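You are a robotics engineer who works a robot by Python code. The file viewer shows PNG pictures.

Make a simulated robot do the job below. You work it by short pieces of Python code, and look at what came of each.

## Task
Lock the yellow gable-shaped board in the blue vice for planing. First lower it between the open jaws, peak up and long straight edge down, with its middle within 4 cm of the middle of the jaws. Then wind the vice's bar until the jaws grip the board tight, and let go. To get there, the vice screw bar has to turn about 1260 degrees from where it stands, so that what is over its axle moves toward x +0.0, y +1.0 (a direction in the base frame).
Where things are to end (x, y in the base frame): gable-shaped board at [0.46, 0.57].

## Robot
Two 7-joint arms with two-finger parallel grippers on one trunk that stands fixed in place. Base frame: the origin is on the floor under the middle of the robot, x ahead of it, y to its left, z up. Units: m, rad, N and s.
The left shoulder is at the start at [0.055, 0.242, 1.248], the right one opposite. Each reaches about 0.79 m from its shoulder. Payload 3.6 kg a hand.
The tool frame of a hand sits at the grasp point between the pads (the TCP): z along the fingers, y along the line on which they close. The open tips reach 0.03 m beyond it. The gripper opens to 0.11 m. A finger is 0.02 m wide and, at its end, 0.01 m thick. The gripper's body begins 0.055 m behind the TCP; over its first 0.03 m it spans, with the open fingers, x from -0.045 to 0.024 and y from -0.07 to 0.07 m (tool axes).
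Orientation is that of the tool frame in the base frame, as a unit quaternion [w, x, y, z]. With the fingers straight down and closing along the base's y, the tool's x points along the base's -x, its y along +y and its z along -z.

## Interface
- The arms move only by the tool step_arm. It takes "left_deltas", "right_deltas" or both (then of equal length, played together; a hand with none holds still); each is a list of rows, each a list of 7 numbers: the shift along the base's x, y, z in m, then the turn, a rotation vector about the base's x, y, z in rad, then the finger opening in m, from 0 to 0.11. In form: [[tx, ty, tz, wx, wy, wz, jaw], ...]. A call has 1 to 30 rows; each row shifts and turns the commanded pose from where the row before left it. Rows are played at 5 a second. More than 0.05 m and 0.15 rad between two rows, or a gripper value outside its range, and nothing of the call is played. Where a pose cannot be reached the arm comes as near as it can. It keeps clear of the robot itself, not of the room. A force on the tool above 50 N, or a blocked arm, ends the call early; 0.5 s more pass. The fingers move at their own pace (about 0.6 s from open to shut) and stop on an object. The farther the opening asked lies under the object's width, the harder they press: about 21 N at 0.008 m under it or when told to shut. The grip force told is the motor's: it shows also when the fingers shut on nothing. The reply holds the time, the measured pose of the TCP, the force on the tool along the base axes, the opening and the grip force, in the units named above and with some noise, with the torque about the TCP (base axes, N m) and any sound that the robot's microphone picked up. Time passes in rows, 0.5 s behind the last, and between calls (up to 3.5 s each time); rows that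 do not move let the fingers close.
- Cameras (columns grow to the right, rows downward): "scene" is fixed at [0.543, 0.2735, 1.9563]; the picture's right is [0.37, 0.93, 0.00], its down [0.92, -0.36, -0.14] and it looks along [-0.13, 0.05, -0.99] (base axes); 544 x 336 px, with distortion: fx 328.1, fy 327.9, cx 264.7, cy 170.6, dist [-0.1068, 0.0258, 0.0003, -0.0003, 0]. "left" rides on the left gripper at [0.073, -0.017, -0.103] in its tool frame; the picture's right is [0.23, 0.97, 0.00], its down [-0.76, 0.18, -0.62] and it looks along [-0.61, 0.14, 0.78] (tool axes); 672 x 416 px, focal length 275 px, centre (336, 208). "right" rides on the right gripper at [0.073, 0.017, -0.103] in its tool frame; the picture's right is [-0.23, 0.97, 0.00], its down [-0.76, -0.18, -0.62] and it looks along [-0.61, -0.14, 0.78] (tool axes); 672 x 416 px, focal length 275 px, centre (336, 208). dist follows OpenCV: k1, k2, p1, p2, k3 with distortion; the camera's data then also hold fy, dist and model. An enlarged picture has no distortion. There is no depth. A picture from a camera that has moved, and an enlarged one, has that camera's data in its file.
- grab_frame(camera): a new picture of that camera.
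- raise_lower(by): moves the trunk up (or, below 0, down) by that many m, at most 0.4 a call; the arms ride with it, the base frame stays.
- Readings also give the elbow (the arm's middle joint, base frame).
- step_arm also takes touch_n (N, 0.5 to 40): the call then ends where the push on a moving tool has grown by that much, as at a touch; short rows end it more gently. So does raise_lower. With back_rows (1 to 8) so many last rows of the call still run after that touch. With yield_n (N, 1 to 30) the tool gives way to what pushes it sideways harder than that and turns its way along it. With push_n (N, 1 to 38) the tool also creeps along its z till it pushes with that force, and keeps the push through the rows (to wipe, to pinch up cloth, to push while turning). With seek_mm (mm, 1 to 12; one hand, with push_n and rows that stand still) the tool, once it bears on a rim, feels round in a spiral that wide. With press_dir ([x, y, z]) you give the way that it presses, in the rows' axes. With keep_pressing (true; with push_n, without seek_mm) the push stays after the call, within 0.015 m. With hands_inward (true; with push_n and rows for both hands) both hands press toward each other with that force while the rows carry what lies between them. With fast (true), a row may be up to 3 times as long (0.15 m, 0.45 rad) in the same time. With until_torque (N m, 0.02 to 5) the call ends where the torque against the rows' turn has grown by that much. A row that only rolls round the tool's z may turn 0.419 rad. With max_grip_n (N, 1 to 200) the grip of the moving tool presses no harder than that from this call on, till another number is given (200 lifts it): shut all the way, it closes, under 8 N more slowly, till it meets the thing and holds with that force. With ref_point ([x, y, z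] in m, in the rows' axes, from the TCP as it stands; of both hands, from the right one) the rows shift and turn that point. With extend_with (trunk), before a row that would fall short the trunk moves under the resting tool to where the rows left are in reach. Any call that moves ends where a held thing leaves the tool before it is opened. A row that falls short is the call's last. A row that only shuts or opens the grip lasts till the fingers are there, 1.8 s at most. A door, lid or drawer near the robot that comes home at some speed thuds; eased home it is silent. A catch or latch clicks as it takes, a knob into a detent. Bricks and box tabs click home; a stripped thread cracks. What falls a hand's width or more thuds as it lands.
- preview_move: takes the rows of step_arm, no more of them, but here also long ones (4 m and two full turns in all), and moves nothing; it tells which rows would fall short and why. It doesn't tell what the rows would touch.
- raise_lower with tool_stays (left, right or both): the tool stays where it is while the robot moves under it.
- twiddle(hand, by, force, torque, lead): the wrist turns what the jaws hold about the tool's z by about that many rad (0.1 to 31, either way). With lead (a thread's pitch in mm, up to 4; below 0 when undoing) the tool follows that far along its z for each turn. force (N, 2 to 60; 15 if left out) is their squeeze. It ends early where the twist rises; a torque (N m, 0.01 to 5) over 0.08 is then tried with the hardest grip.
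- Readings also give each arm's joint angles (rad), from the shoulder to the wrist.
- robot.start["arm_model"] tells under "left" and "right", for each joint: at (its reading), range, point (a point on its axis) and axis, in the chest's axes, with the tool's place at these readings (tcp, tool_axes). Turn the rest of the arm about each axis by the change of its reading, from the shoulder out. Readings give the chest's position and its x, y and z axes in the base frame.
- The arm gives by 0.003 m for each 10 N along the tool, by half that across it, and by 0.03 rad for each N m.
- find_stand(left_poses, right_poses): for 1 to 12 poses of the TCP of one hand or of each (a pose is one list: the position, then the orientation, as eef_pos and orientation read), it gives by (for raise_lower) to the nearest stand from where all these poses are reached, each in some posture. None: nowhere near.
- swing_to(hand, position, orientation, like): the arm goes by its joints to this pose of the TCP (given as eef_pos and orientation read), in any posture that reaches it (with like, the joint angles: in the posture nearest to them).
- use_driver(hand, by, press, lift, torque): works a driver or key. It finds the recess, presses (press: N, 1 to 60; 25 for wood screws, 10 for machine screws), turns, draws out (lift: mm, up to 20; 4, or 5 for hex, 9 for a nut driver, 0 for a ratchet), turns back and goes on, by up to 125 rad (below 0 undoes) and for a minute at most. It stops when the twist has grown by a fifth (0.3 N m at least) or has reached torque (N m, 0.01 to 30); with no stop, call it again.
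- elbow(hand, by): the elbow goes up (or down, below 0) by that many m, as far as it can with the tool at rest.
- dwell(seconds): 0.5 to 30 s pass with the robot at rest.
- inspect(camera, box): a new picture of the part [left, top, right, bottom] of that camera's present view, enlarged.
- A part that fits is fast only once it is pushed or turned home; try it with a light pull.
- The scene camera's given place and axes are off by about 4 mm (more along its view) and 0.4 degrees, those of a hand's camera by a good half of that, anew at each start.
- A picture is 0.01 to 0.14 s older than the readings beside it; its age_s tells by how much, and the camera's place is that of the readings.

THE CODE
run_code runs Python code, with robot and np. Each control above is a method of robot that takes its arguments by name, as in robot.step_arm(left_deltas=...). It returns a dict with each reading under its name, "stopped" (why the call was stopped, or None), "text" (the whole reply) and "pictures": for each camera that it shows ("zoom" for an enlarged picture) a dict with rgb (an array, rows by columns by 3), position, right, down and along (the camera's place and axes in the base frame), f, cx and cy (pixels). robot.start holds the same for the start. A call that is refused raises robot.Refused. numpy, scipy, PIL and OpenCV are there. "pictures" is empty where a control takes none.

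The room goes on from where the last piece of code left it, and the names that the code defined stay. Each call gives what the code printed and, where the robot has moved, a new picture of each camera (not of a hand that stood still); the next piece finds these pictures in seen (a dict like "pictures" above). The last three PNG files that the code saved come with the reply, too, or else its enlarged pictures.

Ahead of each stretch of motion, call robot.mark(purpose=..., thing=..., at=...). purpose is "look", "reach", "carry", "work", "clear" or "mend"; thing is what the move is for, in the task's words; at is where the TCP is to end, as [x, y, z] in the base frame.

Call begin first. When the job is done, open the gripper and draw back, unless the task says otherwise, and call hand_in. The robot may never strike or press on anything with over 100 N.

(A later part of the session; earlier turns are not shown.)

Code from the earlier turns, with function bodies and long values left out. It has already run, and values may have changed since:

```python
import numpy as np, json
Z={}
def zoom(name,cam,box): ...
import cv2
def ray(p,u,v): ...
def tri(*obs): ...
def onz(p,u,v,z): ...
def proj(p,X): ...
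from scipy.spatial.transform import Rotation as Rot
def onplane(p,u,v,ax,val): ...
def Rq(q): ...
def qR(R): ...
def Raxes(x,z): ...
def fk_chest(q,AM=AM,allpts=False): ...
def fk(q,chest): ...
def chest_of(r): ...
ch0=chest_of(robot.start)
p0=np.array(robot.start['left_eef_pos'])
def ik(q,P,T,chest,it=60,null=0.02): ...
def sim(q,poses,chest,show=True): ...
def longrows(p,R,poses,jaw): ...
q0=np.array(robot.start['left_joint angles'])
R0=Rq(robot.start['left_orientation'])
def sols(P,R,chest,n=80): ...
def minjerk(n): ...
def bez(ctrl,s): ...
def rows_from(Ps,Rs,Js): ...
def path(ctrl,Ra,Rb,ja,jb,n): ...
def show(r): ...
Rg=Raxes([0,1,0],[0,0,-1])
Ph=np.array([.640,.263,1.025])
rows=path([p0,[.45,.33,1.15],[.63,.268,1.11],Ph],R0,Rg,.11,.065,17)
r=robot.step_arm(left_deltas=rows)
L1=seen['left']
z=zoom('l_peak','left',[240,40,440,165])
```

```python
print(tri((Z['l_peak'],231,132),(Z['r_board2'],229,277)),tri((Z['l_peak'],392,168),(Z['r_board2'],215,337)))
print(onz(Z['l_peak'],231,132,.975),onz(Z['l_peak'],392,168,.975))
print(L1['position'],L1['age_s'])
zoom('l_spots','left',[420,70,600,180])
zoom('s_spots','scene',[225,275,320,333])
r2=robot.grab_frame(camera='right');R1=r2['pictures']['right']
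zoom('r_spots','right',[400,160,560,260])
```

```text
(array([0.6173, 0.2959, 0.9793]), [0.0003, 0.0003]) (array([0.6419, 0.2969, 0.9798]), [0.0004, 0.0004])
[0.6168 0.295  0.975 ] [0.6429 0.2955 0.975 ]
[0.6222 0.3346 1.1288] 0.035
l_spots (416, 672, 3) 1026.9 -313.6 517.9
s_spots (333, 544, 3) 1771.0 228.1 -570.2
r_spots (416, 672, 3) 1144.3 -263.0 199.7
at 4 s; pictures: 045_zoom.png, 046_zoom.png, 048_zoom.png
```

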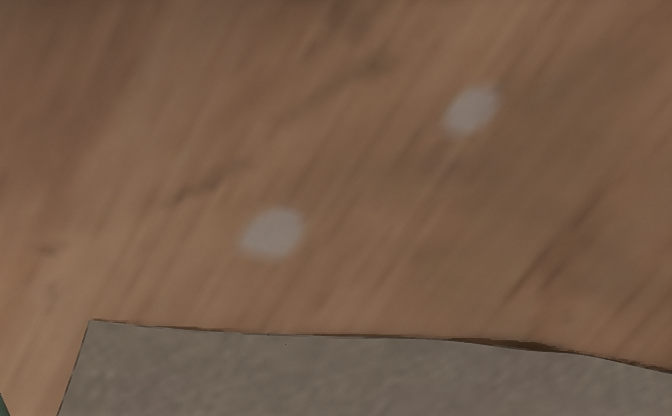

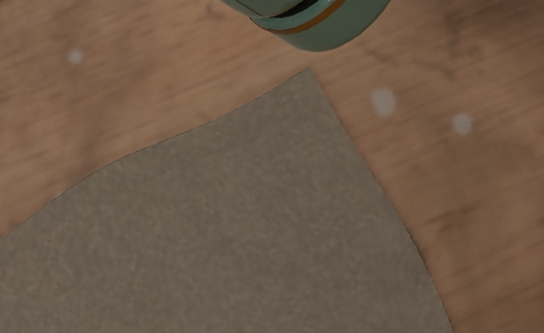

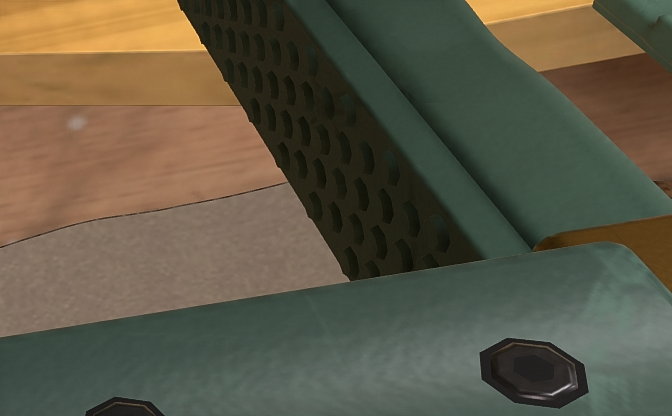

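```python
from scipy.optimize import least_squares
def adj(p,d):
    q=dict(p);M=np.c_[p['right'],p['down'],p['along']]
    q['position']=p['position']+M@d[:3];M2=M@Rot.from_rotvec(d[3:]).as_matrix()
    q['right'],q['down'],q['along']=M2.T;return q
Z['l_1']=L1
OBS={
'ballA':[('s_vice',62,160),('l_vice',127,105)],
'ballB':[('s_vice',338,55),('l_vice',558,206)],
'endN':[('s_b1',80,161),('r_board1',57,185)],
'endF':[('s_b1',94,205),('r_board1',71,229)],
'peakN':[('s_b2',51,227),('r_board2',229,277),('l_peak',231,132)],
'peakF':[('s_b2',68,272),('r_board2',215,337),('l_peak',392,168)],
'fixI':[('s_jaw',155,215),('l_jaw',167,273)],
'fixB':[('s_jaw',160,227),('l_jaw',162,286)],
'movI':[('s_jaw',116,126),('l_jaw',218,175)],
'movB':[('s_jaw',111,115),('l_jaw',224,160)],
'movI2':[('s_jaw',378,22),('l_jaw',595,245)],
'spot1':[('s_spots',384,103),('l_spots',273,233)],
'spot2':[('s_spots',462,124),('l_spots',471,111)],
'paper':[('s_spots',309,67),('l_spots',90,320)],
'spot0':[('s_spots',76,56),('r_spots',77,123),('l_1',356.5,233)],
}
def bundle():
    names=list(OBS);X0=np.array([tri(*[(Z[n],u,v) for n,u,v in OBS[k]])[0] for k in names])
    ci={'s':0,'l':1,'r':2}
    sig=np.array([[.003,.003,.006,.005,.005,.005],[.0016,.0016,.003,.003,.003,.003],[.0016,.0016,.003,.0035,.0035,.0035]])
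    def res(x):
        D=x[:18].reshape(3,6);X=x[18:].reshape(-1,3);o=[(D/sig).ravel()]
        for k,P in zip(names,X):
            for n,u,v in OBS[k]:
                p=adj(Z[n],D[ci[n[0]]]);o.append((proj(p,P)-[u,v])/p['f']/(.0008 if n[0]=='s' else .002))
        return np.concatenate(o)
    s=least_squares(res,np.r_[np.zeros(18),X0.ravel()],x_scale=.003)
    D=s.x[:18].reshape(3,6);X=dict(zip(names,s.x[18:].reshape(-1,3)))
    print('cost',s.cost);print(D.round(4))
    for k in X: print(k,X[k].round(4))
    return D,X
D,X=bundle()
def C(n): return adj(Z[n],D['slr'.index(n[0])])
ze=X['endN'][2]
print('+y end',onz(C('s_b2'),476,40,ze),onz(C('s_b2'),494,81,ze))
zoom('l_tips','left',[215,110,455,230]);
```

```text
cost 5.284640963835844
[[-0.0022 -0.0007  0.0084  0.0051 -0.0026  0.0011]
 [ 0.0008 -0.0009 -0.0005 -0.0002  0.0006 -0.0002]
 [-0.0005  0.0005 -0.0032 -0.0006 -0.0008  0.0004]]
ballA [0.3602 0.4958 0.9297]
ballB [0.3612 0.6495 0.928 ]
endN [ 0.6162 -0.0778  0.8919]
endF [ 0.6409 -0.0785  0.891 ]
peakN [0.6177 0.2975 0.9796]
peakF [0.6426 0.2981 0.9805]
fixI [0.4821 0.5005 1.007 ]
fixB [0.4884 0.5006 1.0075]
movI [0.4339 0.5004 1.0074]
movB [0.4279 0.5004 1.0067]
movI2 [0.4338 0.6424 1.0075]
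spot1 [0.7908 0.2661 0.8823]
spot2 [0.8177 0.3033 0.8838]
paper [0.7566 0.2337 0.8832]
spot0 [0.7011 0.1107 0.8824]
+y end [0.6177 0.5667 0.8919] [0.6428 0.5668 0.8919]
l_tips (416, 672, 3) 770.2 338.8 314.4
at 4 s; pictures: 049_zoom.png
```

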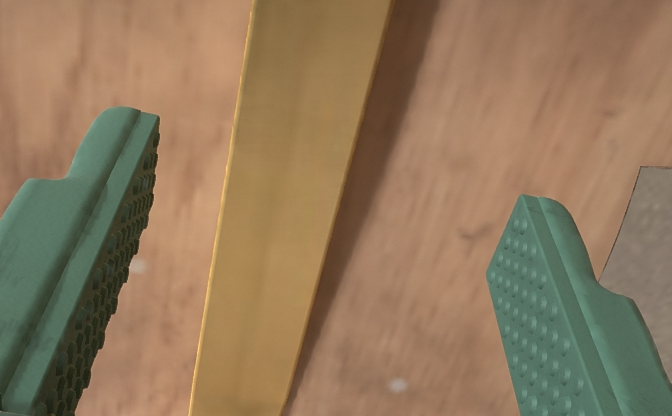

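```python
def tool_of(r): return np.array(r['left_eef_pos']),Rq(r['left_orientation'])
def in_tool(p,u,v,r,ax,val):
    P,R=tool_of(r);o,d=ray(p,u,v);o=R.inv().apply(o-P);d=R.inv().apply(d);return (o+d*(val-o[ax])/d[ax]).round(4)
rH=r
for cam in (Z['l_tips'],C('l_tips')):
    print([in_tool(cam,u,v,rH,2,.03) for u,v in ((159,116),(522,194),(486,273))])
for z in (0.94,0.945,0.95,0.955):
    print(z,'slide',onz(C('s_jaw'),183,108,z),onz(C('s_jaw'),216,190,z),onz(C('s_jaw'),255,79,z),onz(C('s_jaw'),289,161,z))
print('jaws',onz(C('s_jaw'),155,215,1.007),onz(C('s_jaw'),419,111,1.007))
print('board bottom edge',[onplane(C(n),u,v,0,.6172) for n,u,v in (('r_board1',57,177),('r_board1',590,68),('r_board2',0,176),('r_board2',670,41))])
```

```text
[array([ 0.0065, -0.0355,  0.03  ]), array([0.0063, 0.0354, 0.03  ]), array([-0.0133,  0.035 ,  0.03  ])]
[array([ 0.0078, -0.0349,  0.03  ]), array([0.0076, 0.0359, 0.03  ]), array([-0.012 ,  0.0356,  0.03  ])]
0.94 slide [0.4306 0.5536 0.94  ] [0.4775 0.5522 0.94  ] [0.4303 0.5954 0.94  ] [0.4776 0.5943 0.94  ]
0.945 slide [0.4311 0.5522 0.945 ] [0.4778 0.5508 0.945 ] [0.4309 0.5938 0.945 ] [0.4779 0.5927 0.945 ]
0.95 slide [0.4317 0.5508 0.95  ] [0.4782 0.5494 0.95  ] [0.4314 0.5922 0.95  ] [0.4782 0.5911 0.95  ]
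0.955 slide [0.4322 0.5494 0.955 ] [0.4785 0.548  0.955 ] [0.432  0.5906 0.955 ] [0.4785 0.5895 0.955 ]
jaws [0.4821 0.5007 1.007 ] [0.4825 0.6429 1.007 ]
board bottom edge [array([ 0.6172, -0.0785,  0.8831]), array([0.6172, 0.155 , 0.8829]), array([0.6172, 0.2691, 0.8833]), array([0.6172, 0.5058, 0.8845])]
at 4 s; pictures: none, as the robot has not moved
```

```python
Pg=np.array([.630,.260,.975])
rows=path([Ph,[.630,.260,1.005],Pg],Rg,Rg,.065,.05,5)
rows+=[[0,0,0,0,0,0,0.0],[0,0,0,0,0,0,0.0]]
robot.mark(purpose='reach',thing='yellow gable-shaped board',at=list(Pg))
r=robot.step_arm(left_deltas=rows);show(r);rG=r
```

```text
max step 0.015 0.0
stopped None
time: 6.6
left_eef_pos: [0.6295, 0.2595, 0.9764]
left_orientation: [0.0, 0.707, 0.707, -0.001]
left_ft_force: [-0.2, -0.2, -1.3]
left_mean force: [-0.24, 0.19, -0.25]
left_torque: [0.07, 0.01, 0.09]
left_gripper_width: 0.0258
left_grasp_force: 20.9
left_joint angles: [1.295, 0.312, -0.862, 0.752, 1.597, -2.061, -0.602]
left_elbow: [0.3427, 0.3129, 1.1528]
left joints allow a turn about the tool's z of: [2.269, -3.491]
trunk travel left (down, up): [-0.363, 0.4]
chest position: [0.036, 0.0001, 1.2494]
chest axes: [[0.9952, 0.0, -0.098], [0.0, 1.0, -0.0003], [0.098, 0.0003, 0.9952]]
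at 7 s; pictures: scene, left
```

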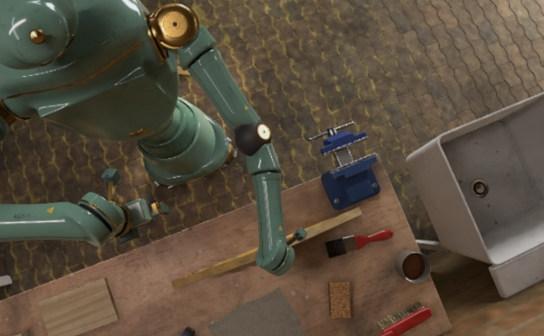

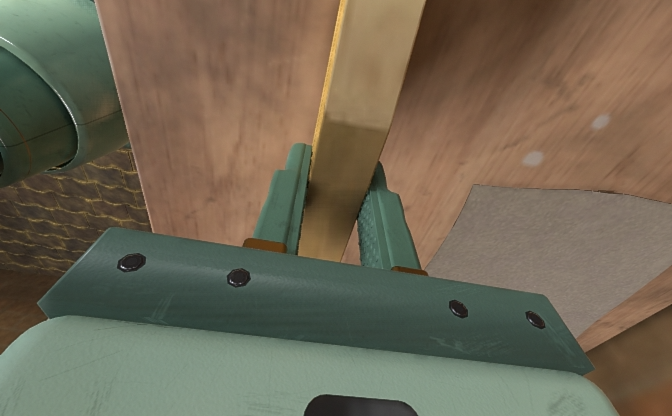

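```python
Z['l_grip']=seen['left']
P1=np.array([.605,.275,1.115])
rows=path([Pg,[.630,.260,1.07],P1],Rg,Rg,0,0,9)
print(robot.preview_move(left_deltas=rows)['text'])
robot.mark(purpose='carry',thing='yellow gable-shaped board',at=[.458,.574,1.041])
r=robot.step_arm(left_deltas=rows);show(r)
```

```text
max step 0.025 0.0
every row is in reach
stopped None
time: 8.8
left_eef_pos: [0.6042, 0.2741, 1.1162]
left_orientation: [-0.002, 0.708, 0.706, 0.0]
left_ft_force: [0.2, 0.2, -5.3]
left_torque: [0.09, 0.03, -0.04]
left_gripper_width: 0.0258
left_grasp_force: 21.4
left_joint angles: [1.506, 0.469, -0.965, 1.016, 2.131, -2.506, -0.162]
left_elbow: [0.3395, 0.3624, 1.2201]
left joints allow a turn about the tool's z of: [2.967, -3.491]
trunk travel left (down, up): [-0.363, 0.4]
chest position: [0.0361, 0.0001, 1.2492]
chest axes: [[0.9952, 0.0, -0.0982], [0.0, 1.0, -0.0002], [0.0982, 0.0002, 0.9952]]
at 9 s; pictures: scene, left
```

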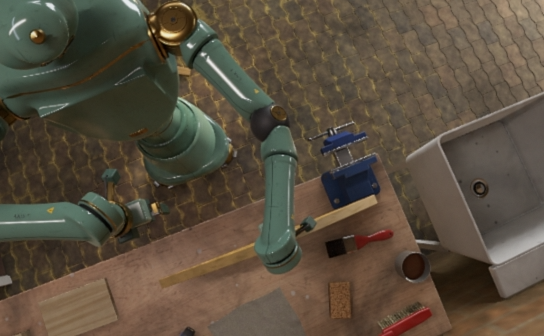

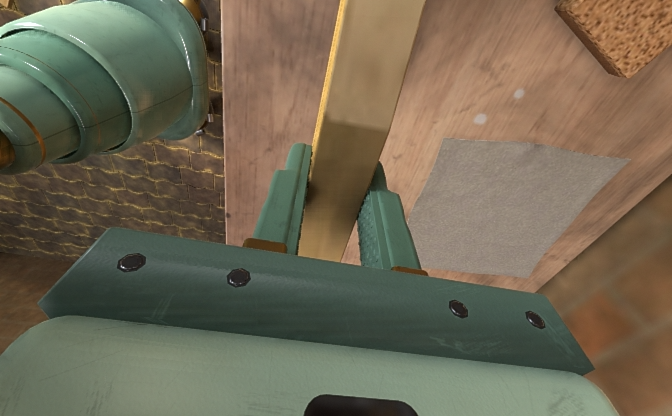

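```python
Z['l_lift']=seen['left']
P2=np.array([.458,.580,1.117])
rows=path([P1,[.57,.33,1.155],[.465,.56,1.155],P2],Rg,Rg,0,0,15)
print(robot.preview_move(left_deltas=rows)['text'])
robot.mark(purpose='carry',thing='yellow gable-shaped board',at=[.458,.580,1.041])
r=robot.step_arm(left_deltas=rows);show(r);rV=r
```

```text
max step 0.044 0.0
every row is in reach
stopped None
time: 12.1
left_eef_pos: [0.4587, 0.579, 1.1178]
left_orientation: [0.0, 0.707, 0.707, 0.001]
left_ft_force: [0.3, -0.2, -5.0]
left_torque: [0.09, 0.02, 0.04]
left_gripper_width: 0.0258
left_grasp_force: 20.5
left_joint angles: [1.395, 1.22, -0.937, 1.201, 2.251, -2.405, -0.744]
left_elbow: [0.1843, 0.525, 1.2294]
left joints allow a turn about the tool's z of: [2.443, -3.84]
trunk travel left (down, up): [-0.363, 0.4]
chest position: [0.0372, 0.0011, 1.2481]
chest axes: [[0.9951, -0.0001, -0.0989], [0.0, 1.0, -0.0007], [0.0989, 0.0007, 0.9951]]
at 12 s; pictures: scene, left
```

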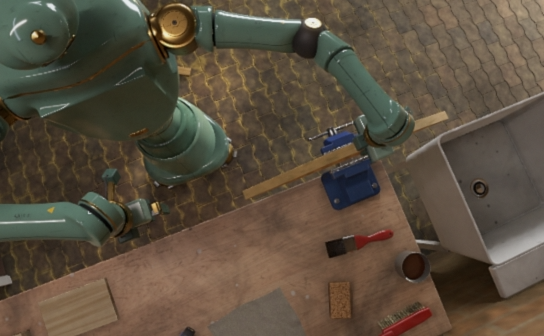

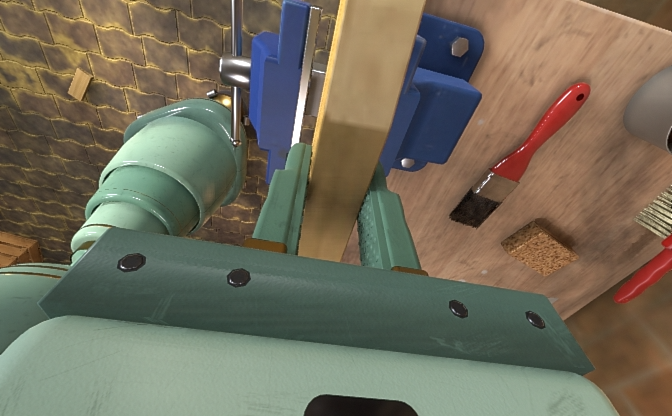

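```python
Z['l_2']=seen['left']
z=zoom('l_v2','left',[190,0,430,150])
for k in ('movI','movB','movI2','ballA','ballB'): print(k,proj(C('l_v2'),X[k]).round(1))
zoom('l_v3','left',[210,0,340,100])
zoom('s_held','scene',[235,95,460,215]);
```

```text
l_v2 (416, 672, 3) 762.9 408.1 576.9
movI [283.  522.5]
movB [265.5 518.2]
movI2 [363.4  19.9]
ballA [126.7 389.9]
ballB [134.8 -95.1]
l_v3 (416, 672, 3) 1144.3 589.8 865.3
s_held (333, 544, 3) 762.7 69.4 204.5
at 12 s; pictures: 058_zoom.png, 059_zoom.png, 060_zoom.png
```

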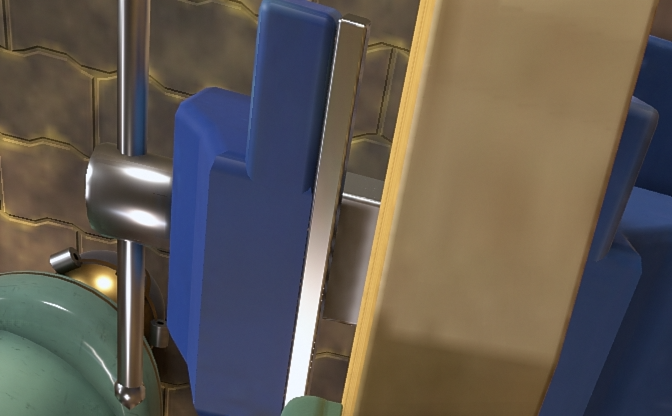

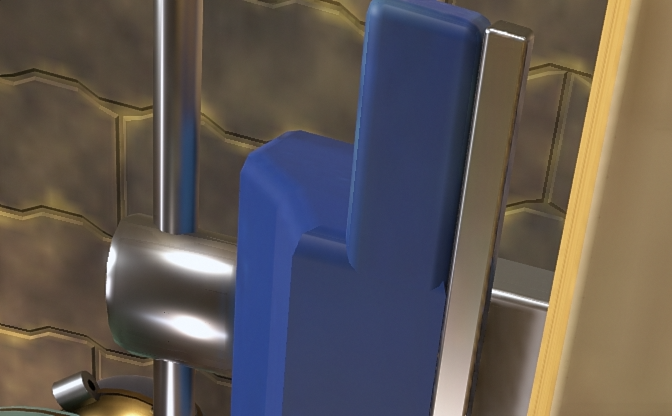

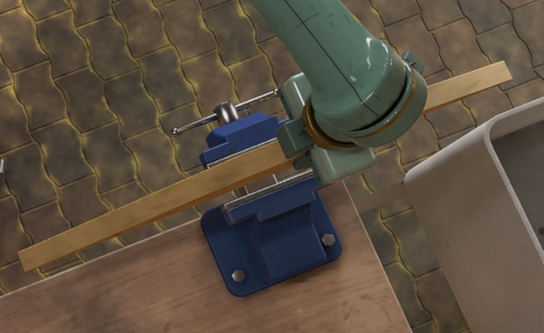

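```python
OBS['movI2'].append(('l_v2',367,26));OBS['ballA'].append(('l_v2',128.5,393))
D,X=bundle()
for z in (0.94,0.945,0.95,0.955):
    print(z,onz(C('l_v2'),360,201,z),onz(C('l_v2'),340,322,z),'scene',onz(C('s_jaw'),255,79,z),onz(C('s_jaw'),183,108,z))
zz=1.1178-.0934+.0085
print('board ends',onz(C('s_held'),21,261,zz),onz(C('s_held'),508,70,zz))
za=X['ballA'][2]
print('hub end',onz(C('l_v3'),106,285,za),'bar edges',onz(C('l_v3'),154,200,za),onz(C('l_v3'),198,200,za),'body front',onz(C('l_v3'),235,290,za+.02))
print('hub sides',onz(C('l_v3'),205,234,za),onz(C('l_v3'),200,367,za))
```

```text
cost 5.571144989441371
[[-0.0023 -0.0007  0.0103  0.0051 -0.003   0.0019]
 [ 0.0002 -0.0005 -0.0003 -0.0007 -0.0001 -0.    ]
 [-0.0005  0.0005 -0.003  -0.0004 -0.0008  0.0003]]
ballA [0.3606 0.4946 0.9312]
ballB [0.3617 0.6479 0.9292]
endN [ 0.6154 -0.0775  0.8929]
endF [ 0.64   -0.0782  0.892 ]
peakN [0.6171 0.2969 0.9801]
peakF [0.642  0.2975 0.981 ]
fixI [0.4821 0.4993 1.0081]
fixB [0.4884 0.4994 1.0086]
movI [0.4341 0.4993 1.0084]
movB [0.4281 0.4992 1.0077]
movI2 [0.4342 0.6408 1.0084]
spot1 [0.7899 0.2654 0.8828]
spot2 [0.8167 0.3026 0.8843]
paper [0.7557 0.2331 0.8838]
spot0 [0.7002 0.1105 0.8833]
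0.94 [0.4391 0.5891 0.94  ] [0.4398 0.5466 0.94  ] scene [0.4304 0.5944 0.94  ] [0.4307 0.5526 0.94  ]
0.945 [0.4392 0.5902 0.945 ] [0.4398 0.5485 0.945 ] scene [0.431  0.5928 0.945 ] [0.4312 0.5512 0.945 ]
0.95 [0.4392 0.5914 0.95  ] [0.4398 0.5504 0.95  ] scene [0.4315 0.5912 0.95  ] [0.4318 0.5498 0.95  ]
0.955 [0.4392 0.5925 0.955 ] [0.4398 0.5523 0.955 ] scene [0.4321 0.5896 0.955 ] [0.4323 0.5484 0.955 ]
board ends [0.4563 0.24   1.0329] [0.4589 0.8868 1.0329]
hub end [0.3456 0.5687 0.9312] bar edges [0.3565 0.589  0.9312] [0.366  0.5912 0.9312] body front [0.3793 0.5799 0.9512]
hub sides [0.3677 0.5847 0.9312] [0.3672 0.5553 0.9312]
at 12 s; pictures: none, as the robot has not moved
```

```python
dz=[.01,.015,.015,.015,.008,.004,.002,.0015,.0015,.001,.001,.001,.001,.001,.001]
print(sum(dz))
robot.mark(purpose='carry',thing='yellow gable-shaped board',at=[.458,.580,1.043])
r=robot.step_arm(left_deltas=[[0,0,-d,0,0,0,0] for d in dz],touch_n=4.0);show(r)
```

```text
0.078
stopped None
time: 17.0
left_eef_pos: [0.4577, 0.5804, 1.0394]
left_orientation: [-0.001, 0.707, 0.707, 0.0]
left_ft_force: [-0.2, -0.4, -4.5]
left_torque: [0.08, -0.02, 0.01]
left_gripper_width: 0.0258
left_grasp_force: 20.9
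left_joint angles: [1.162, 1.236, -0.899, 1.23, 2.065, -2.091, -0.932]
left_elbow: [0.1736, 0.5258, 1.2042]
left joints allow a turn about the tool's z of: [2.094, -4.014]
trunk travel left (down, up): [-0.363, 0.4]
chest position: [0.0372, 0.0011, 1.2481]
chest axes: [[0.9951, -0.0001, -0.0989], [0.0, 1.0, -0.0007], [0.0989, 0.0007, 0.9951]]
at 17 s; pictures: scene, left
```

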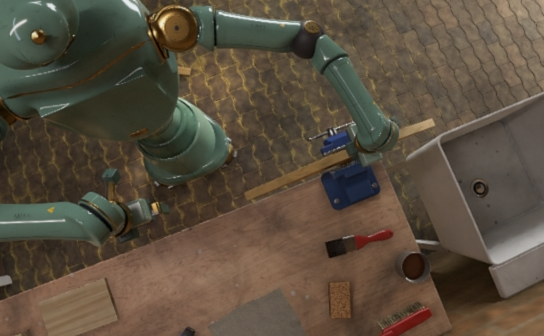

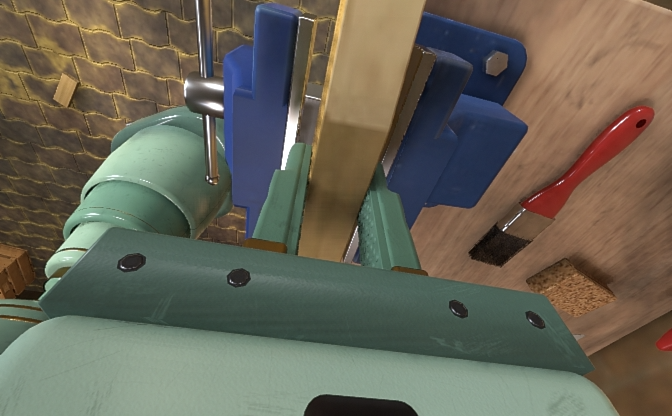

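```python
Z['l_3']=seen['left'];r3=r
zoom('l_v4','left',[170,0,450,200])
zoom('l_v5','left',[270,70,370,180])
for k in ('movI2','ballA'): print(k,proj(C('l_v4'),X[k]).round(1))
for z in (.94,.945,.95):
    print(z,proj(C('l_v5'),onz(C('l_v2'),360,201,z)).round(1),proj(C('l_v5'),onz(C('l_v2'),340,322,z)).round(1))
```

```text
l_v4 (416, 672, 3) 572.1 390.1 432.6
l_v5 (416, 672, 3) 1040.3 396.5 521.9
movI2 [353.   46.2]
ballA [134.1 374.6]
0.94 [321.7 111.9] [288.4 310.7]
0.945 [321.7 114.6] [287.9 313.7]
0.95 [321.4 116.6] [287.4 316.8]
at 17 s; pictures: 063_zoom.png, 064_zoom.png
```

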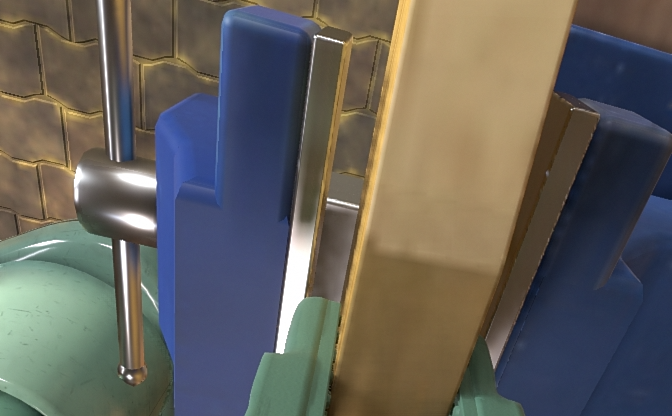

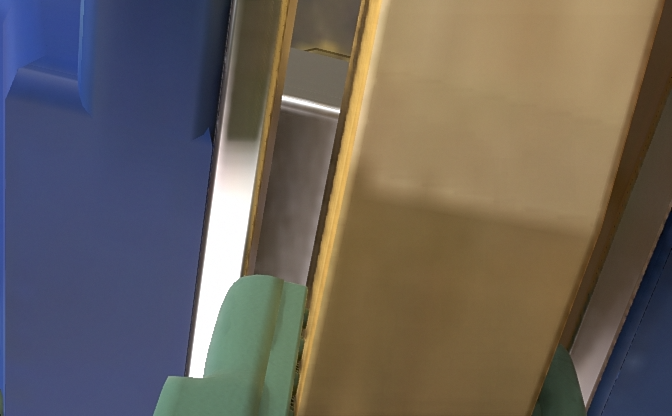

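```python
robot.mark(purpose='carry',thing='yellow gable-shaped board',at=[.458,.580,1.035])
r=robot.step_arm(left_deltas=[[0,0,-.001,0,0,0,0]]*9,touch_n=3.5);show(r)
```

```text
stopped stopped in row 5 (left hand): the force on the tool changed by as much as was asked; the commanded pose now lies on the row's line, as far along as the tool got
time: 18.5
left_eef_pos: [0.4567, 0.5793, 1.0384]
left_orientation: [0.0, 0.707, 0.707, 0.001]
left_ft_force: [1.8, 1.4, -3.6]
left_torque: [0.08, -0.03, 0.04]
left_gripper_width: 0.0258
left_grasp_force: 20.8
left_joint angles: [1.157, 1.237, -0.897, 1.232, 2.059, -2.082, -0.937]
left_elbow: [0.1713, 0.5295, 1.2002]
left joints allow a turn about the tool's z of: [2.094, -4.014]
trunk travel left (down, up): [-0.361, 0.402]
chest position: [0.0371, 0.0009, 1.2481]
chest axes: [[0.9951, 0.0, -0.0989], [0.0, 1.0, -0.0005], [0.0989, 0.0005, 0.9951]]
stopped in row 5 (left hand): the force on the tool changed by as much as was asked; the commanded pose now lies on the row's line, as far along as the tool got
at 18 s; pictures: scene
```

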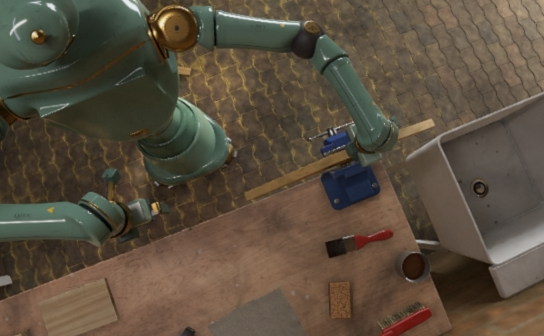

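```python
F=[];T=[]
for i in range(3):
    r=robot.dwell(seconds=0.6);print({k:v for k,v in r.items() if k.startswith('left') and ('force' in k or 'torque' in k or 'pos' in k)})
def centroid(img,u,v,rad):
    a=img.astype(float);g=a[...,2]-0.55*a[...,0]
    u0,v0=int(round(u)),int(round(v));w=g[v0-rad:v0+rad+1,u0-rad:u0+rad+1]
    w=cv2.GaussianBlur(w,(3,3),0);m=w>(np.percentile(w,20)+w.max())/2
    yy,xx=np.nonzero(m);return u0-rad+xx.mean(),v0-rad+yy.mean()
ob1=[('l_1',493,132),('l_grip',533,159),('l_lift',481,119)];ob2=[('l_1',546,99),('l_grip',601,122),('l_lift',519,94)]
for ob in (ob1,ob2):
    o=[(Z[n],*centroid(Z[n]['rgb'],u,v,16)) for n,u,v in ob];print([a[1:] for a in o]);print(tri(*o))
print(tri((Z['l_1'],444,155.5),(Z['l_grip'],475,184),(Z['l_lift'],445,139)))
```

```text
{'left_eef_pos': [0.4567, 0.5794, 1.0384], 'left_ft_force': [0.4, 0.4, -2.9], 'left_mean force': [0.75, -0.05, -3.88], 'left_torque': [0.06, -0.03, 0.01], 'left_grasp_force': 21.3}
{'left_eef_pos': [0.4567, 0.5794, 1.0384], 'left_ft_force': [-0.3, 0.7, -4.5], 'left_mean force': [0.77, 0.12, -3.87], 'left_torque': [0.06, -0.05, 0.01], 'left_grasp_force': 21.4}
{'left_eef_pos': [0.4567, 0.5794, 1.0384], 'left_ft_force': [-0.1, -1.3, -4.1], 'left_mean force': [0.75, -0.14, -4.06], 'left_torque': [0.05, -0.06, 0.03], 'left_grasp_force': 21.3}
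[(np.float64(492.6265060240964), np.float64(131.39156626506025)), (np.float64(532.9677419354839), np.float64(158.2811059907834)), (np.float64(479.87628865979383), np.float64(118.54639175257732))]
(array([0.7911, 0.2652, 0.8792]), [0.0011, 0.0003, 0.0008])
[(np.float64(545.6829268292682), np.float64(98.39024390243902)), (np.float64(600.1764705882352), np.float64(121.42941176470589)), (np.float64(518.6521739130435), np.float64(93.07246376811594))]
(array([0.8197, 0.3028, 0.8786]), [0.0012, 0.0003, 0.0009])
(array([0.7632, 0.2286, 0.8726]), [0.0016, 0.0007, 0.0011])
at 20 s; pictures: scene
```

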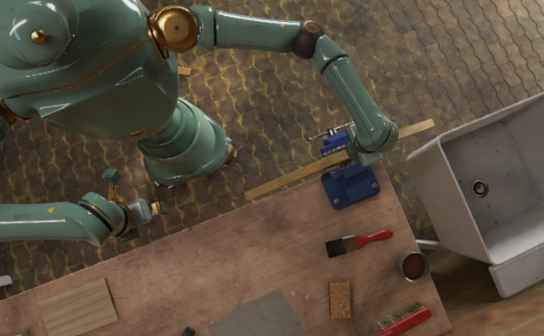

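```python
robot.mark(purpose='carry',thing='yellow gable-shaped board',at=[.458,.579,1.037])
r=robot.step_arm(left_deltas=[[.0005,0,-.001,0,0,0,0],[.0005,0,-.0008,0,0,0,0]]+[[0]*7]*3);show(r)
```

```text
stopped None
time: 21.4
left_eef_pos: [0.4569, 0.5797, 1.0383]
left_orientation: [0.0, 0.708, 0.706, -0.001]
left_ft_force: [-0.6, -0.6, -1.3]
left_mean force: [-0.97, -0.56, -1.39]
left_torque: [-0.07, 0.03, -0.05]
left_gripper_width: 0.0258
left_grasp_force: 20.7
left_joint angles: [1.161, 1.23, -0.897, 1.22, 2.063, -2.087, -0.942]
left_elbow: [0.1733, 0.5297, 1.2008]
left joints allow a turn about the tool's z of: [2.094, -4.014]
trunk travel left (down, up): [-0.361, 0.402]
chest position: [0.0368, 0.0007, 1.2481]
chest axes: [[0.9951, 0.0, -0.0985], [0.0, 1.0, -0.0003], [0.0985, 0.0003, 0.9951]]
at 21 s; pictures: scene
```

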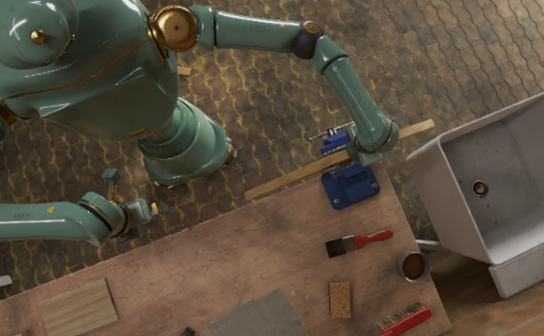

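```python
rS=r
print('start tips',[in_tool(robot.start['pictures']['left'],u,v,robot.start,2,.03) for u,v in ((228,127),)],in_tool(Z['l_jaw'],347,12,robot.start,2,.03),in_tool(Z['l_jaw'],292,115,robot.start,2,.03))
ch=chest_of(r);qn=np.array(r['left_joint angles']);pn=np.array(r['left_eef_pos'])
AX=np.array([.361,.571,.929]);RC=.057
def crankP(th,xbar,rad=RC,tip=.012): return np.array([xbar+tip-.03,AX[1]+rad*np.sin(th),AX[2]+rad*np.cos(th)])
Rc=Raxes([0,1,0],[1,0,0])
Ppre=crankP(np.radians(50),AX[0])+[-.03,0,0];print(Ppre)
qc,e,s_=ik([.6,1.48,-1.5,1.47,1.12,1.5,-2.0],Ppre,Rc.as_matrix(),ch,it=200,null=0);print(qc.round(2),e,s_)
for Pup in ([.457,.58,1.11],[.40,.59,1.11],[.35,.60,1.10]):
    qu=sim(qn,[([.457,.58,1.09],Rg),(Pup,Rg)],ch,show=False);print('from',Pup,qu.round(2))
    for s in np.linspace(0,1,11):
        p,t,pts,_=fk(qu+(qc-qu)*s,ch);print('  ',p.round(3),'z',t[:,2].round(2),'x',t[:,0].round(2),'elb',pts[3].round(2))
pv=robot.preview_move(left_deltas=longrows(pn,Rg,[([.457,.58,1.10],Rg),([.35,.6,1.08],Raxes([0,1,0],[1,0,-1.5])),(Ppre,Rc)],.05));print(pv.keys(),pv['text'])
```

```text
start tips [array([ 0.0075, -0.0566,  0.03  ])] [0.0065 0.0581 0.03  ] [-0.0135  0.0581  0.03  ]
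[0.313      0.61466453 0.96563889]
[ 0.43  1.65 -1.66  1.54  1.07  1.59 -1.93] 3.4457566383921015e-12 0.11234439776809109
from [0.457, 0.58, 1.11] [ 1.3   1.21 -0.83  1.21  2.22 -2.42 -0.74]
   [0.457 0.58  1.11 ] z [-0.  0. -1.] x [ 0.  1. -0.] elb [0.18 0.53 1.22]
   [0.471 0.569 1.062] z [ 0.09 -0.06 -0.99] x [-0.1   0.99 -0.07] elb [0.17 0.53 1.21]
   [0.485 0.57  1.017] z [ 0.23 -0.07 -0.97] x [-0.17  0.98 -0.11] elb [0.16 0.54 1.2 ]
   [0.495 0.579 0.978] z [ 0.37 -0.04 -0.93] x [-0.2   0.97 -0.12] elb [0.14 0.54 1.2 ]
   [0.498 0.592 0.947] z [ 0.52  0.01 -0.85] x [-0.19  0.98 -0.1 ] elb [0.13 0.54 1.2 ]
   [0.491 0.603 0.926] z [ 0.66  0.05 -0.75] x [-0.16  0.99 -0.07] elb [0.11 0.55 1.2 ]
   [0.475 0.611 0.915] z [ 0.79  0.07 -0.61] x [-0.11  0.99 -0.03] elb [0.1  0.55 1.21]
   [0.448 0.613 0.914] z [ 0.88  0.05 -0.47] x [-0.06  1.    0.01] elb [0.09 0.55 1.21]
   [0.411 0.612 0.923] z [ 0.95  0.02 -0.31] x [-0.02  1.    0.03] elb [0.07 0.55 1.22]
   [0.365 0.611 0.94 ] z [ 0.99 -0.   -0.15] x [0.01 1.   0.03] elb [0.06 0.55 1.23]
   [0.313 0.615 0.966] z [ 1.  0. -0.] x [ 0.  1. -0.] elb [0.06 0.56 1.24]
from [0.4, 0.59, 1.11] [ 1.11  1.43 -0.75  1.43  2.3  -2.31 -0.77]
   [0.4  0.59 1.11] z [-0.  0. -1.] x [ 0.  1. -0.] elb [0.12 0.55 1.23]
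   [0.42  0.577 1.065] z [ 0.1  -0.07 -0.99] x [-0.1   0.99 -0.08] elb [0.12 0.55 1.23]
   [0.439 0.576 1.022] z [ 0.23 -0.08 -0.97] x [-0.16  0.98 -0.12] elb [0.11 0.55 1.23]
   [0.454 0.583 0.986] z [ 0.38 -0.05 -0.92] x [-0.19  0.97 -0.13] elb [0.1  0.55 1.22]
   [0.461 0.595 0.956] z [ 0.53 -0.   -0.85] x [-0.19  0.98 -0.12] elb [0.1  0.55 1.22]
   [0.46  0.606 0.936] z [ 0.66  0.04 -0.75] x [-0.16  0.98 -0.09] elb [0.09 0.55 1.22]
   [0.45  0.613 0.926] z [ 0.79  0.06 -0.62] x [-0.12  0.99 -0.05] elb [0.08 0.55 1.22]
   [0.43  0.616 0.924] z [ 0.88  0.06 -0.47] x [-0.07  1.   -0.01] elb [0.07 0.55 1.23]
   [0.399 0.615 0.931] z [ 0.95  0.03 -0.31] x [-0.03  1.    0.02] elb [0.07 0.55 1.23]
   [0.36  0.613 0.945] z [ 0.99  0.01 -0.15] x [-0.    1.    0.03] elb [0.06 0.56 1.24]
   [0.313 0.615 0.966] z [ 1.  0. -0.] x [ 0.  1. -0.] elb [0.06 0.56 1.24]
from [0.35, 0.6, 1.1] [ 0.88  1.66 -0.72  1.57  2.3  -2.01 -0.96]
   [0.35 0.6  1.1 ] z [-0.  0. -1.] x [ 0.  1. -0.] elb [0.06 0.55 1.27]
   [0.375 0.596 1.058] z [ 0.12 -0.04 -0.99] x [-0.08  1.   -0.05] elb [0.07 0.55 1.27]
   [0.397 0.6   1.02 ] z [ 0.27 -0.03 -0.96] x [-0.14  0.99 -0.07] elb [0.07 0.55 1.26]
   [0.413 0.608 0.989] z [ 0.41  0.01 -0.91] x [-0.16  0.98 -0.07] elb [0.07 0.56 1.26]
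   [0.423 0.619 0.964] z [ 0.55  0.05 -0.83] x [-0.16  0.99 -0.05] elb [0.07 0.56 1.25]
   [0.426 0.627 0.948] z [ 0.69  0.08 -0.72] x [-0.14  0.99 -0.02] elb [0.07 0.56 1.25]
   [0.42  0.63  0.939] z [ 0.8   0.1  -0.59] x [-0.11  0.99  0.01] elb [0.06 0.56 1.25]
   [0.406 0.628 0.937] z [ 0.89  0.08 -0.45] x [-0.07  1.    0.04] elb [0.06 0.56 1.25]
   [0.383 0.623 0.942] z [ 0.95  0.05 -0.3 ] x [-0.04  1.    0.05] elb [0.06 0.56 1.24]
   [0.352 0.617 0.951] z [ 0.99  0.02 -0.15] x [-0.01  1.    0.04] elb [0.06 0.56 1.24]
   [0.313 0.615 0.966] z [ 1.  0. -0.] x [ 0.  1. -0.] elb [0.06 0.56 1.24]
dict_keys(['stopped', 'text', 'every row is in reach', 'pictures']) every row is in reach
at 21 s; pictures: scene
```

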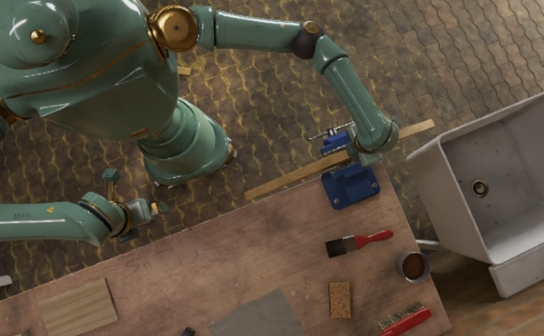

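```python
def rbez(Rs,s):
    c=list(Rs)
    while len(c)>1: c=[Rot.from_rotvec((b*a.inv()).as_rotvec()*s)*a for a,b in zip(c[:-1],c[1:])]
    return c[0]
Pup=np.array([.457,.580,1.095])
qu=sim(qn,[(Pup,Rg)],ch,show=False)
def trial(xend,yb,n=24,verbose=False):
    Rc=Raxes(xend,[1,0,0]);Rm=rbez([Rg,Rc],.5);zm=Rm.apply([0,0,1]);zt=np.array([.7,yb,-.7]);zt/=np.linalg.norm(zt)
    ax=np.cross(zm,zt);Rm=Rot.from_rotvec(ax/max(1e-9,np.linalg.norm(ax))*np.arccos(np.clip(zm@zt,-1,1)))*Rm
    ss=np.linspace(0,1,n+1);Ps=[bez([Pup,[.36,.585,1.12],[.285,.605,1.04],Ppre],s) for s in ss];Rs=[rbez([Rg,Rm,Rc],s) for s in ss]
    q=qu.copy();mx=0;sm=9;em=0
    for P,R in zip(Ps[1:],Rs[1:]):
        q2,e,s=ik(q,P,R.as_matrix(),ch);mx=max(mx,abs(q2-q).max());sm=min(sm,s);em=max(em,e);q=q2
        if verbose: print(P.round(3),R.apply([0,0,1]).round(2),q.round(2),fk(q,ch)[2][3].round(2))
    print(xend,yb,'end',q.round(2),'maxdq',round(mx,2),'smin',round(sm,3),'err',round(em,4),'rot',round(sum(np.linalg.norm((b*a.inv()).as_rotvec()) for a,b in zip(Rs[:-1],Rs[1:])),2))
    return Ps,Rs,q
for xe in ([0,1,0],[0,1,1],[0,0,1]):
    for yb in (-1.5,-.8,-.4,0,.4,.8,1.5): trial(xe,yb)
```

```text
[0, 1, 0] -1.5 end [ 2.66  2.55 -2.29  1.55  2.62 -0.87 -2.98] maxdq 0.26 smin 0.057 err 0.0508 rot 1.93
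[0, 1, 0] -0.8 end [ 2.66  2.55 -2.29  1.55  2.62 -0.87 -2.98] maxdq 0.2 smin 0.061 err 0.0508 rot 1.75
[0, 1, 0] -0.4 end [ 2.66  2.55 -2.29  1.55  2.62 -0.87 -2.98] maxdq 0.22 smin 0.064 err 0.0508 rot 1.63
[0, 1, 0] 0 end [ 2.66  2.55 -2.29  1.55  2.62 -0.87 -2.98] maxdq 0.23 smin 0.051 err 0.0508 rot 1.57
[0, 1, 0] 0.4 end [ 2.36  2.37 -2.53  1.54 -0.05  0.73 -0.93] maxdq 0.22 smin 0.043 err 0.0 rot 1.63
[0, 1, 0] 0.8 end [ 2.5   2.51 -2.43  1.54 -0.5   0.75 -0.62] maxdq 0.22 smin 0.066 err 0.0 rot 1.75
[0, 1, 0] 1.5 end [ 1.32  1.7  -2.44  1.54 -1.29 -1.45  2.11] maxdq 0.25 smin 0.06 err 0.0 rot 1.93
[0, 1, 1] -1.5 end [ 2.95  2.55 -2.02  1.69  2.09 -1.26 -2.98] maxdq 0.21 smin 0.058 err 0.1455 rot 2.15
[0, 1, 1] -0.8 end [ 2.95  2.55 -2.02  1.69  2.09 -1.26 -2.98] maxdq 0.23 smin 0.062 err 0.1455 rot 1.97
[0, 1, 1] -0.4 end [ 2.95  2.55 -2.02  1.69  2.09 -1.26 -2.98] maxdq 0.23 smin 0.065 err 0.1455 rot 1.83
[0, 1, 1] 0 end [ 2.95  2.55 -2.02  1.69  2.09 -1.26 -2.98] maxdq 0.24 smin 0.026 err 0.1518 rot 1.73
[0, 1, 1] 0.4 end [ 2.51  2.52 -2.42  1.54 -0.53  0.75 -1.38] maxdq 0.24 smin 0.056 err 0.0 rot 1.74
[0, 1, 1] 0.8 end [ 2.52  2.53 -2.41  1.54 -0.57  0.76 -1.36] maxdq 0.56 smin 0.034 err 0.0069 rot 1.82
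[0, 1, 1] 1.5 end [ 0.66  1.65 -1.87  1.54 -1.16 -1.56  1.35] maxdq 0.21 smin 0.076 err 0.0 rot 1.96
[0, 0, 1] -1.5 end [ 2.95  2.55 -1.98  1.79  1.89 -1.29 -2.98] maxdq 0.33 smin 0.06 err 0.2312 rot 2.58
[0, 0, 1] -0.8 end [ 2.95  2.55 -1.98  1.79  1.89 -1.29 -2.98] maxdq 0.31 smin 0.064 err 0.2312 rot 2.4
[0, 0, 1] -0.4 end [ 2.95  2.55 -1.98  1.79  1.89 -1.29 -2.98] maxdq 0.39 smin 0.063 err 0.2312 rot 2.25
[0, 0, 1] 0 end [ 2.47  2.49 -2.45  1.54 -0.41  0.73 -2.25] maxdq 0.26 smin 0.032 err 0.0 rot 2.13
[0, 0, 1] 0.4 end [ 2.53  2.55 -2.4   1.54 -0.61  0.77 -2.12] maxdq 0.38 smin 0.047 err 0.0039 rot 2.1
[0, 0, 1] 0.8 end [ 0.7   1.65 -1.91  1.54 -1.17 -1.56  0.57] maxdq 0.24 smin 0.074 err 0.0 rot 2.13
[0, 0, 1] 1.5 end [ 0.39  1.65 -1.62  1.54 -1.13 -1.59  0.58] maxdq 0.21 smin 0.075 err 0.0 rot 2.22
at 21 s; pictures: none, as the robot has not moved
```

```python
rows=[[0,0,0,0,0,0,.031],[0,0,.002,0,0,0,.034],[0,0,.007,0,0,0,.042],[0,0,.014,0,0,0,.05],[0,0,.019,0,0,0,.05],[0,0,.016,0,0,0,.05]]
robot.mark(purpose='clear',thing='yellow gable-shaped board',at=list(Pup))
r=robot.step_arm(left_deltas=rows);show(r);rU=r
```

```text
stopped None
time: 23.3
left_eef_pos: [0.4576, 0.5789, 1.0939]
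left_orientation: [-0.001, 0.708, 0.706, -0.001]
left_ft_force: [-0.6, -0.6, -1.1]
left_torque: [0.01, 0.01, 0.02]
left_gripper_width: 0.05
left_grasp_force: 0.0
left_joint angles: [1.309, 1.227, -0.909, 1.216, 2.185, -2.307, -0.806]
left_elbow: [0.1796, 0.5279, 1.22]
left joints allow a turn about the tool's z of: [2.443, -3.84]
trunk travel left (down, up): [-0.361, 0.402]
chest position: [0.0369, 0.0006, 1.2481]
chest axes: [[0.9951, 0.0, -0.0987], [0.0, 1.0, -0.0002], [0.0987, 0.0002, 0.9951]]
at 23 s; pictures: scene, left
```

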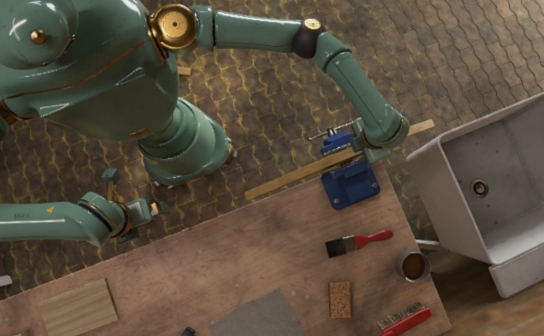

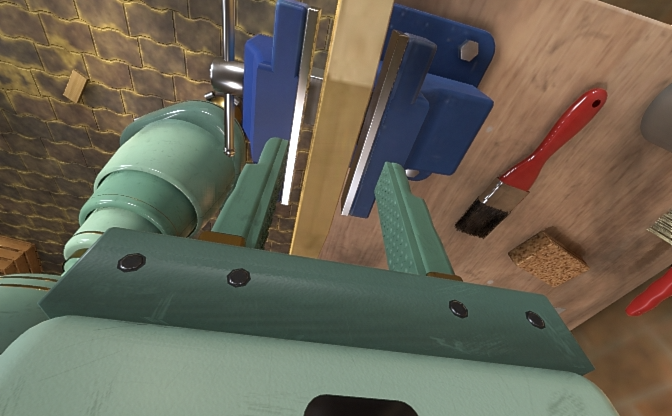

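```python
Z['l_4']=seen['left']
print('tips w=.05',[in_tool(Z['l_4'],u,v,r,2,.03) for u,v in ((288,140),(387,161))])
ch=chest_of(r);qu=np.array(r['left_joint angles']);Pup=np.array([.4577,.5794,1.0946])
Rc=Raxes([0,0,1],[1,0,0]);Rm=rbez([Rg,Rc],.5);zm=Rm.apply([0,0,1]);zt=np.array([.7,1.5,-.7]);zt/=np.linalg.norm(zt)
ax=np.cross(zm,zt);Rm=Rot.from_rotvec(ax/np.linalg.norm(ax)*np.arccos(zm@zt))*Rm
Ppre=crankP(np.radians(55),AX[0])+[-.028,0,0]
ss=minjerk(26);Ps=[bez([Pup,[.37,.585,1.125],[.285,.61,1.05],Ppre],s) for s in ss];Rs=[rbez([Rg,Rm,Rc],s) for s in ss]
Js=[max(0,.05*(1-1.5*s)) for s in ss];Js=[j if j>.014 else 0 for j in Js]
rowsA=rows_from(Ps,Rs,Js);a=np.array(rowsA);print(np.linalg.norm(a[:,:3],axis=1).max(),np.linalg.norm(a[:,3:6],axis=1).max())
hand=np.array([[x,y,z] for x in (-.05,.03) for y in np.linspace(-.09,.09,7) for z in (-.055,-.09,-.13)]+[[0,y,z] for y in (-.03,.03) for z in (.03,0,-.03)]+[[.1,y,z] for y in(-.05,.02) for z in (-.08,-.13)])
boxes={'board':([.444,.24,.945],[.471,.89,1.045]),'jaw':([.405,.5,.9],[.436,.642,1.009]),'body':([.379,.528,.9],[.41,.612,.99]),'bar':([.345,.485,.913],[.379,.657,.945])}
def bd(P,b): return np.linalg.norm(np.maximum(0,np.maximum(np.array(b[0])-P,P-np.array(b[1]))),axis=1).min()
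q=qu.copy()
for P,R in list(zip(Ps,Rs))[1:]:
    q,e,s=ik(q,P,R.as_matrix(),ch);H=R.apply(hand)+P
    print(P.round(3),q.round(2),round(s,3),{k:round(bd(H,b),3) for k,b in boxes.items()}.values())
print(robot.preview_move(left_deltas=rowsA)['text'])
```

```text
tips w=.05 [array([ 0.0091, -0.0272,  0.03  ]), array([0.0093, 0.0263, 0.03  ])]
0.013621004278772641 0.12171289502007664
[0.457 0.579 1.095] [ 1.29  1.23 -0.88  1.23  2.18 -2.31 -0.8 ] 0.088 dict_values([np.float64(0.025), np.float64(0.056), np.float64(0.077), np.float64(0.129)])
[0.453 0.58  1.096] [ 1.26  1.25 -0.86  1.28  2.15 -2.3  -0.79] 0.087 dict_values([np.float64(0.025), np.float64(0.057), np.float64(0.077), np.float64(0.129)])
[0.448 0.58  1.098] [ 1.22  1.28 -0.83  1.35  2.12 -2.28 -0.79] 0.086 dict_values([np.float64(0.025), np.float64(0.058), np.float64(0.077), np.float64(0.128)])
[0.441 0.581 1.099] [ 1.17  1.32 -0.81  1.44  2.07 -2.25 -0.79] 0.084 dict_values([np.float64(0.026), np.float64(0.059), np.float64(0.078), np.float64(0.128)])
[0.432 0.582 1.101] [ 1.11  1.37 -0.78  1.54  2.01 -2.19 -0.8 ] 0.082 dict_values([np.float64(0.028), np.float64(0.061), np.float64(0.08), np.float64(0.127)])
[0.423 0.583 1.101] [ 1.04  1.43 -0.75  1.64  1.93 -2.11 -0.82] 0.079 dict_values([np.float64(0.03), np.float64(0.062), np.float64(0.08), np.float64(0.127)])
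[0.412 0.584 1.101] [ 0.96  1.51 -0.73  1.76  1.83 -2.   -0.85] 0.077 dict_values([np.float64(0.032), np.float64(0.064), np.float64(0.081), np.float64(0.126)])
[0.4   0.586 1.1  ] [ 0.87  1.61 -0.73  1.87  1.71 -1.85 -0.88] 0.076 dict_values([np.float64(0.034), np.float64(0.067), np.float64(0.08), np.float64(0.125)])
[0.388 0.588 1.098] [ 0.8   1.71 -0.76  1.98  1.57 -1.69 -0.89] 0.078 dict_values([np.float64(0.038), np.float64(0.068), np.float64(0.079), np.float64(0.123)])
[0.376 0.59  1.094] [ 0.76  1.81 -0.82  2.08  1.39 -1.52 -0.87] 0.083 dict_values([np.float64(0.043), np.float64(0.066), np.float64(0.079), np.float64(0.121)])
[0.364 0.592 1.088] [ 0.72  1.9  -0.91  2.17  1.18 -1.37 -0.83] 0.087 dict_values([np.float64(0.049), np.float64(0.063), np.float64(0.079), np.float64(0.117)])
[0.353 0.595 1.081] [ 0.7   1.96 -1.01  2.23  0.92 -1.26 -0.74] 0.09 dict_values([np.float64(0.056), np.float64(0.06), np.float64(0.078), np.float64(0.112)])
[0.342 0.598 1.073] [ 0.69  2.   -1.14  2.28  0.64 -1.18 -0.63] 0.09 dict_values([np.float64(0.063), np.float64(0.057), np.float64(0.072), np.float64(0.106)])
[0.333 0.6   1.063] [ 0.7   2.02 -1.27  2.29  0.35 -1.13 -0.51] 0.089 dict_values([np.float64(0.07), np.float64(0.055), np.float64(0.065), np.float64(0.1)])
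[0.325 0.603 1.053] [ 0.7   2.01 -1.4   2.27  0.06 -1.12 -0.37] 0.09 dict_values([np.float64(0.077), np.float64(0.053), np.float64(0.057), np.float64(0.093)])
[0.319 0.606 1.041] [ 0.7   2.   -1.52  2.23 -0.21 -1.13 -0.23] 0.093 dict_values([np.float64(0.084), np.float64(0.052), np.float64(0.05), np.float64(0.084)])
[0.314 0.608 1.03 ] [ 0.68  1.96 -1.6   2.16 -0.44 -1.17 -0.08] 0.098 dict_values([np.float64(0.089), np.float64(0.053), np.float64(0.044), np.float64(0.073)])
[0.311 0.61  1.018] [ 0.66  1.92 -1.66  2.08 -0.62 -1.22  0.06] 0.104 dict_values([np.float64(0.093), np.float64(0.054), np.float64(0.038), np.float64(0.066)])
[0.309 0.612 1.007] [ 0.62  1.87 -1.7   1.99 -0.77 -1.29  0.18] 0.11 dict_values([np.float64(0.096), np.float64(0.057), np.float64(0.035), np.float64(0.058)])
[0.309 0.614 0.997] [ 0.58  1.82 -1.71  1.89 -0.88 -1.36  0.28] 0.113 dict_values([np.float64(0.098), np.float64(0.059), np.float64(0.033), np.float64(0.049)])
[0.309 0.615 0.987] [ 0.54  1.77 -1.71  1.8  -0.96 -1.43  0.37] 0.112 dict_values([np.float64(0.099), np.float64(0.06), np.float64(0.034), np.float64(0.04)])
[0.311 0.616 0.978] [ 0.5   1.73 -1.7   1.71 -1.02 -1.48  0.45] 0.109 dict_values([np.float64(0.099), np.float64(0.06), np.float64(0.034), np.float64(0.032)])
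[0.312 0.617 0.971] [ 0.46  1.69 -1.68  1.63 -1.07 -1.53  0.51] 0.107 dict_values([np.float64(0.099), np.float64(0.06), np.float64(0.034), np.float64(0.026)])
[0.314 0.617 0.966] [ 0.42  1.66 -1.65  1.57 -1.1  -1.56  0.55] 0.105 dict_values([np.float64(0.099), np.float64(0.06), np.float64(0.034), np.float64(0.021)])
[0.315 0.618 0.963] [ 0.39  1.64 -1.62  1.53 -1.12 -1.58  0.58] 0.104 dict_values([np.float64(0.099), np.float64(0.06), np.float64(0.034), np.float64(0.018)])
[0.315 0.618 0.962] [ 0.35  1.63 -1.59  1.51 -1.13 -1.59  0.59] 0.105 dict_values([np.float64(0.099), np.float64(0.06), np.float64(0.034), np.float64(0.017)])
every row is in reach
at 23 s; pictures: scene
```

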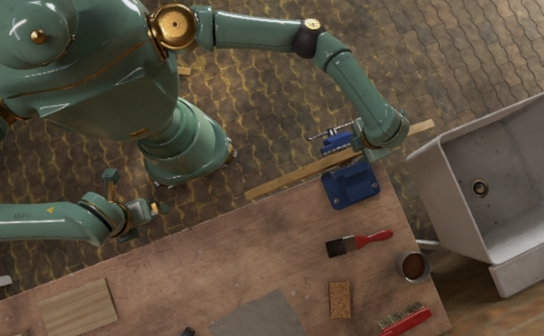

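```python
robot.mark(purpose='reach',thing="vice's bar",at=list(map(float,Ppre)))
r=robot.step_arm(left_deltas=rowsA);show(r);rP=r
```

```text
stopped None
time: 29.1
left_eef_pos: [0.3163, 0.6167, 0.9623]
left_orientation: [0.0, 0.707, 0.0, 0.707]
left_ft_force: [0.5, -0.5, 1.1]
left_torque: [0.01, 0.0, 0.01]
left_gripper_width: 0.0001
left_grasp_force: 16.5
left_joint angles: [1.072, 1.653, -2.236, 1.518, -1.218, -1.51, 0.56]
left_elbow: [0.0408, 0.5527, 1.2298]
left joints allow a turn about the tool's z of: [3.491, -2.443]
trunk travel left (down, up): [-0.361, 0.402]
chest position: [0.0367, 0.0007, 1.2482]
chest axes: [[0.9951, 0.0, -0.0985], [0.0, 1.0, -0.0003], [0.0985, 0.0003, 0.9951]]
at 29 s; pictures: scene, left
```

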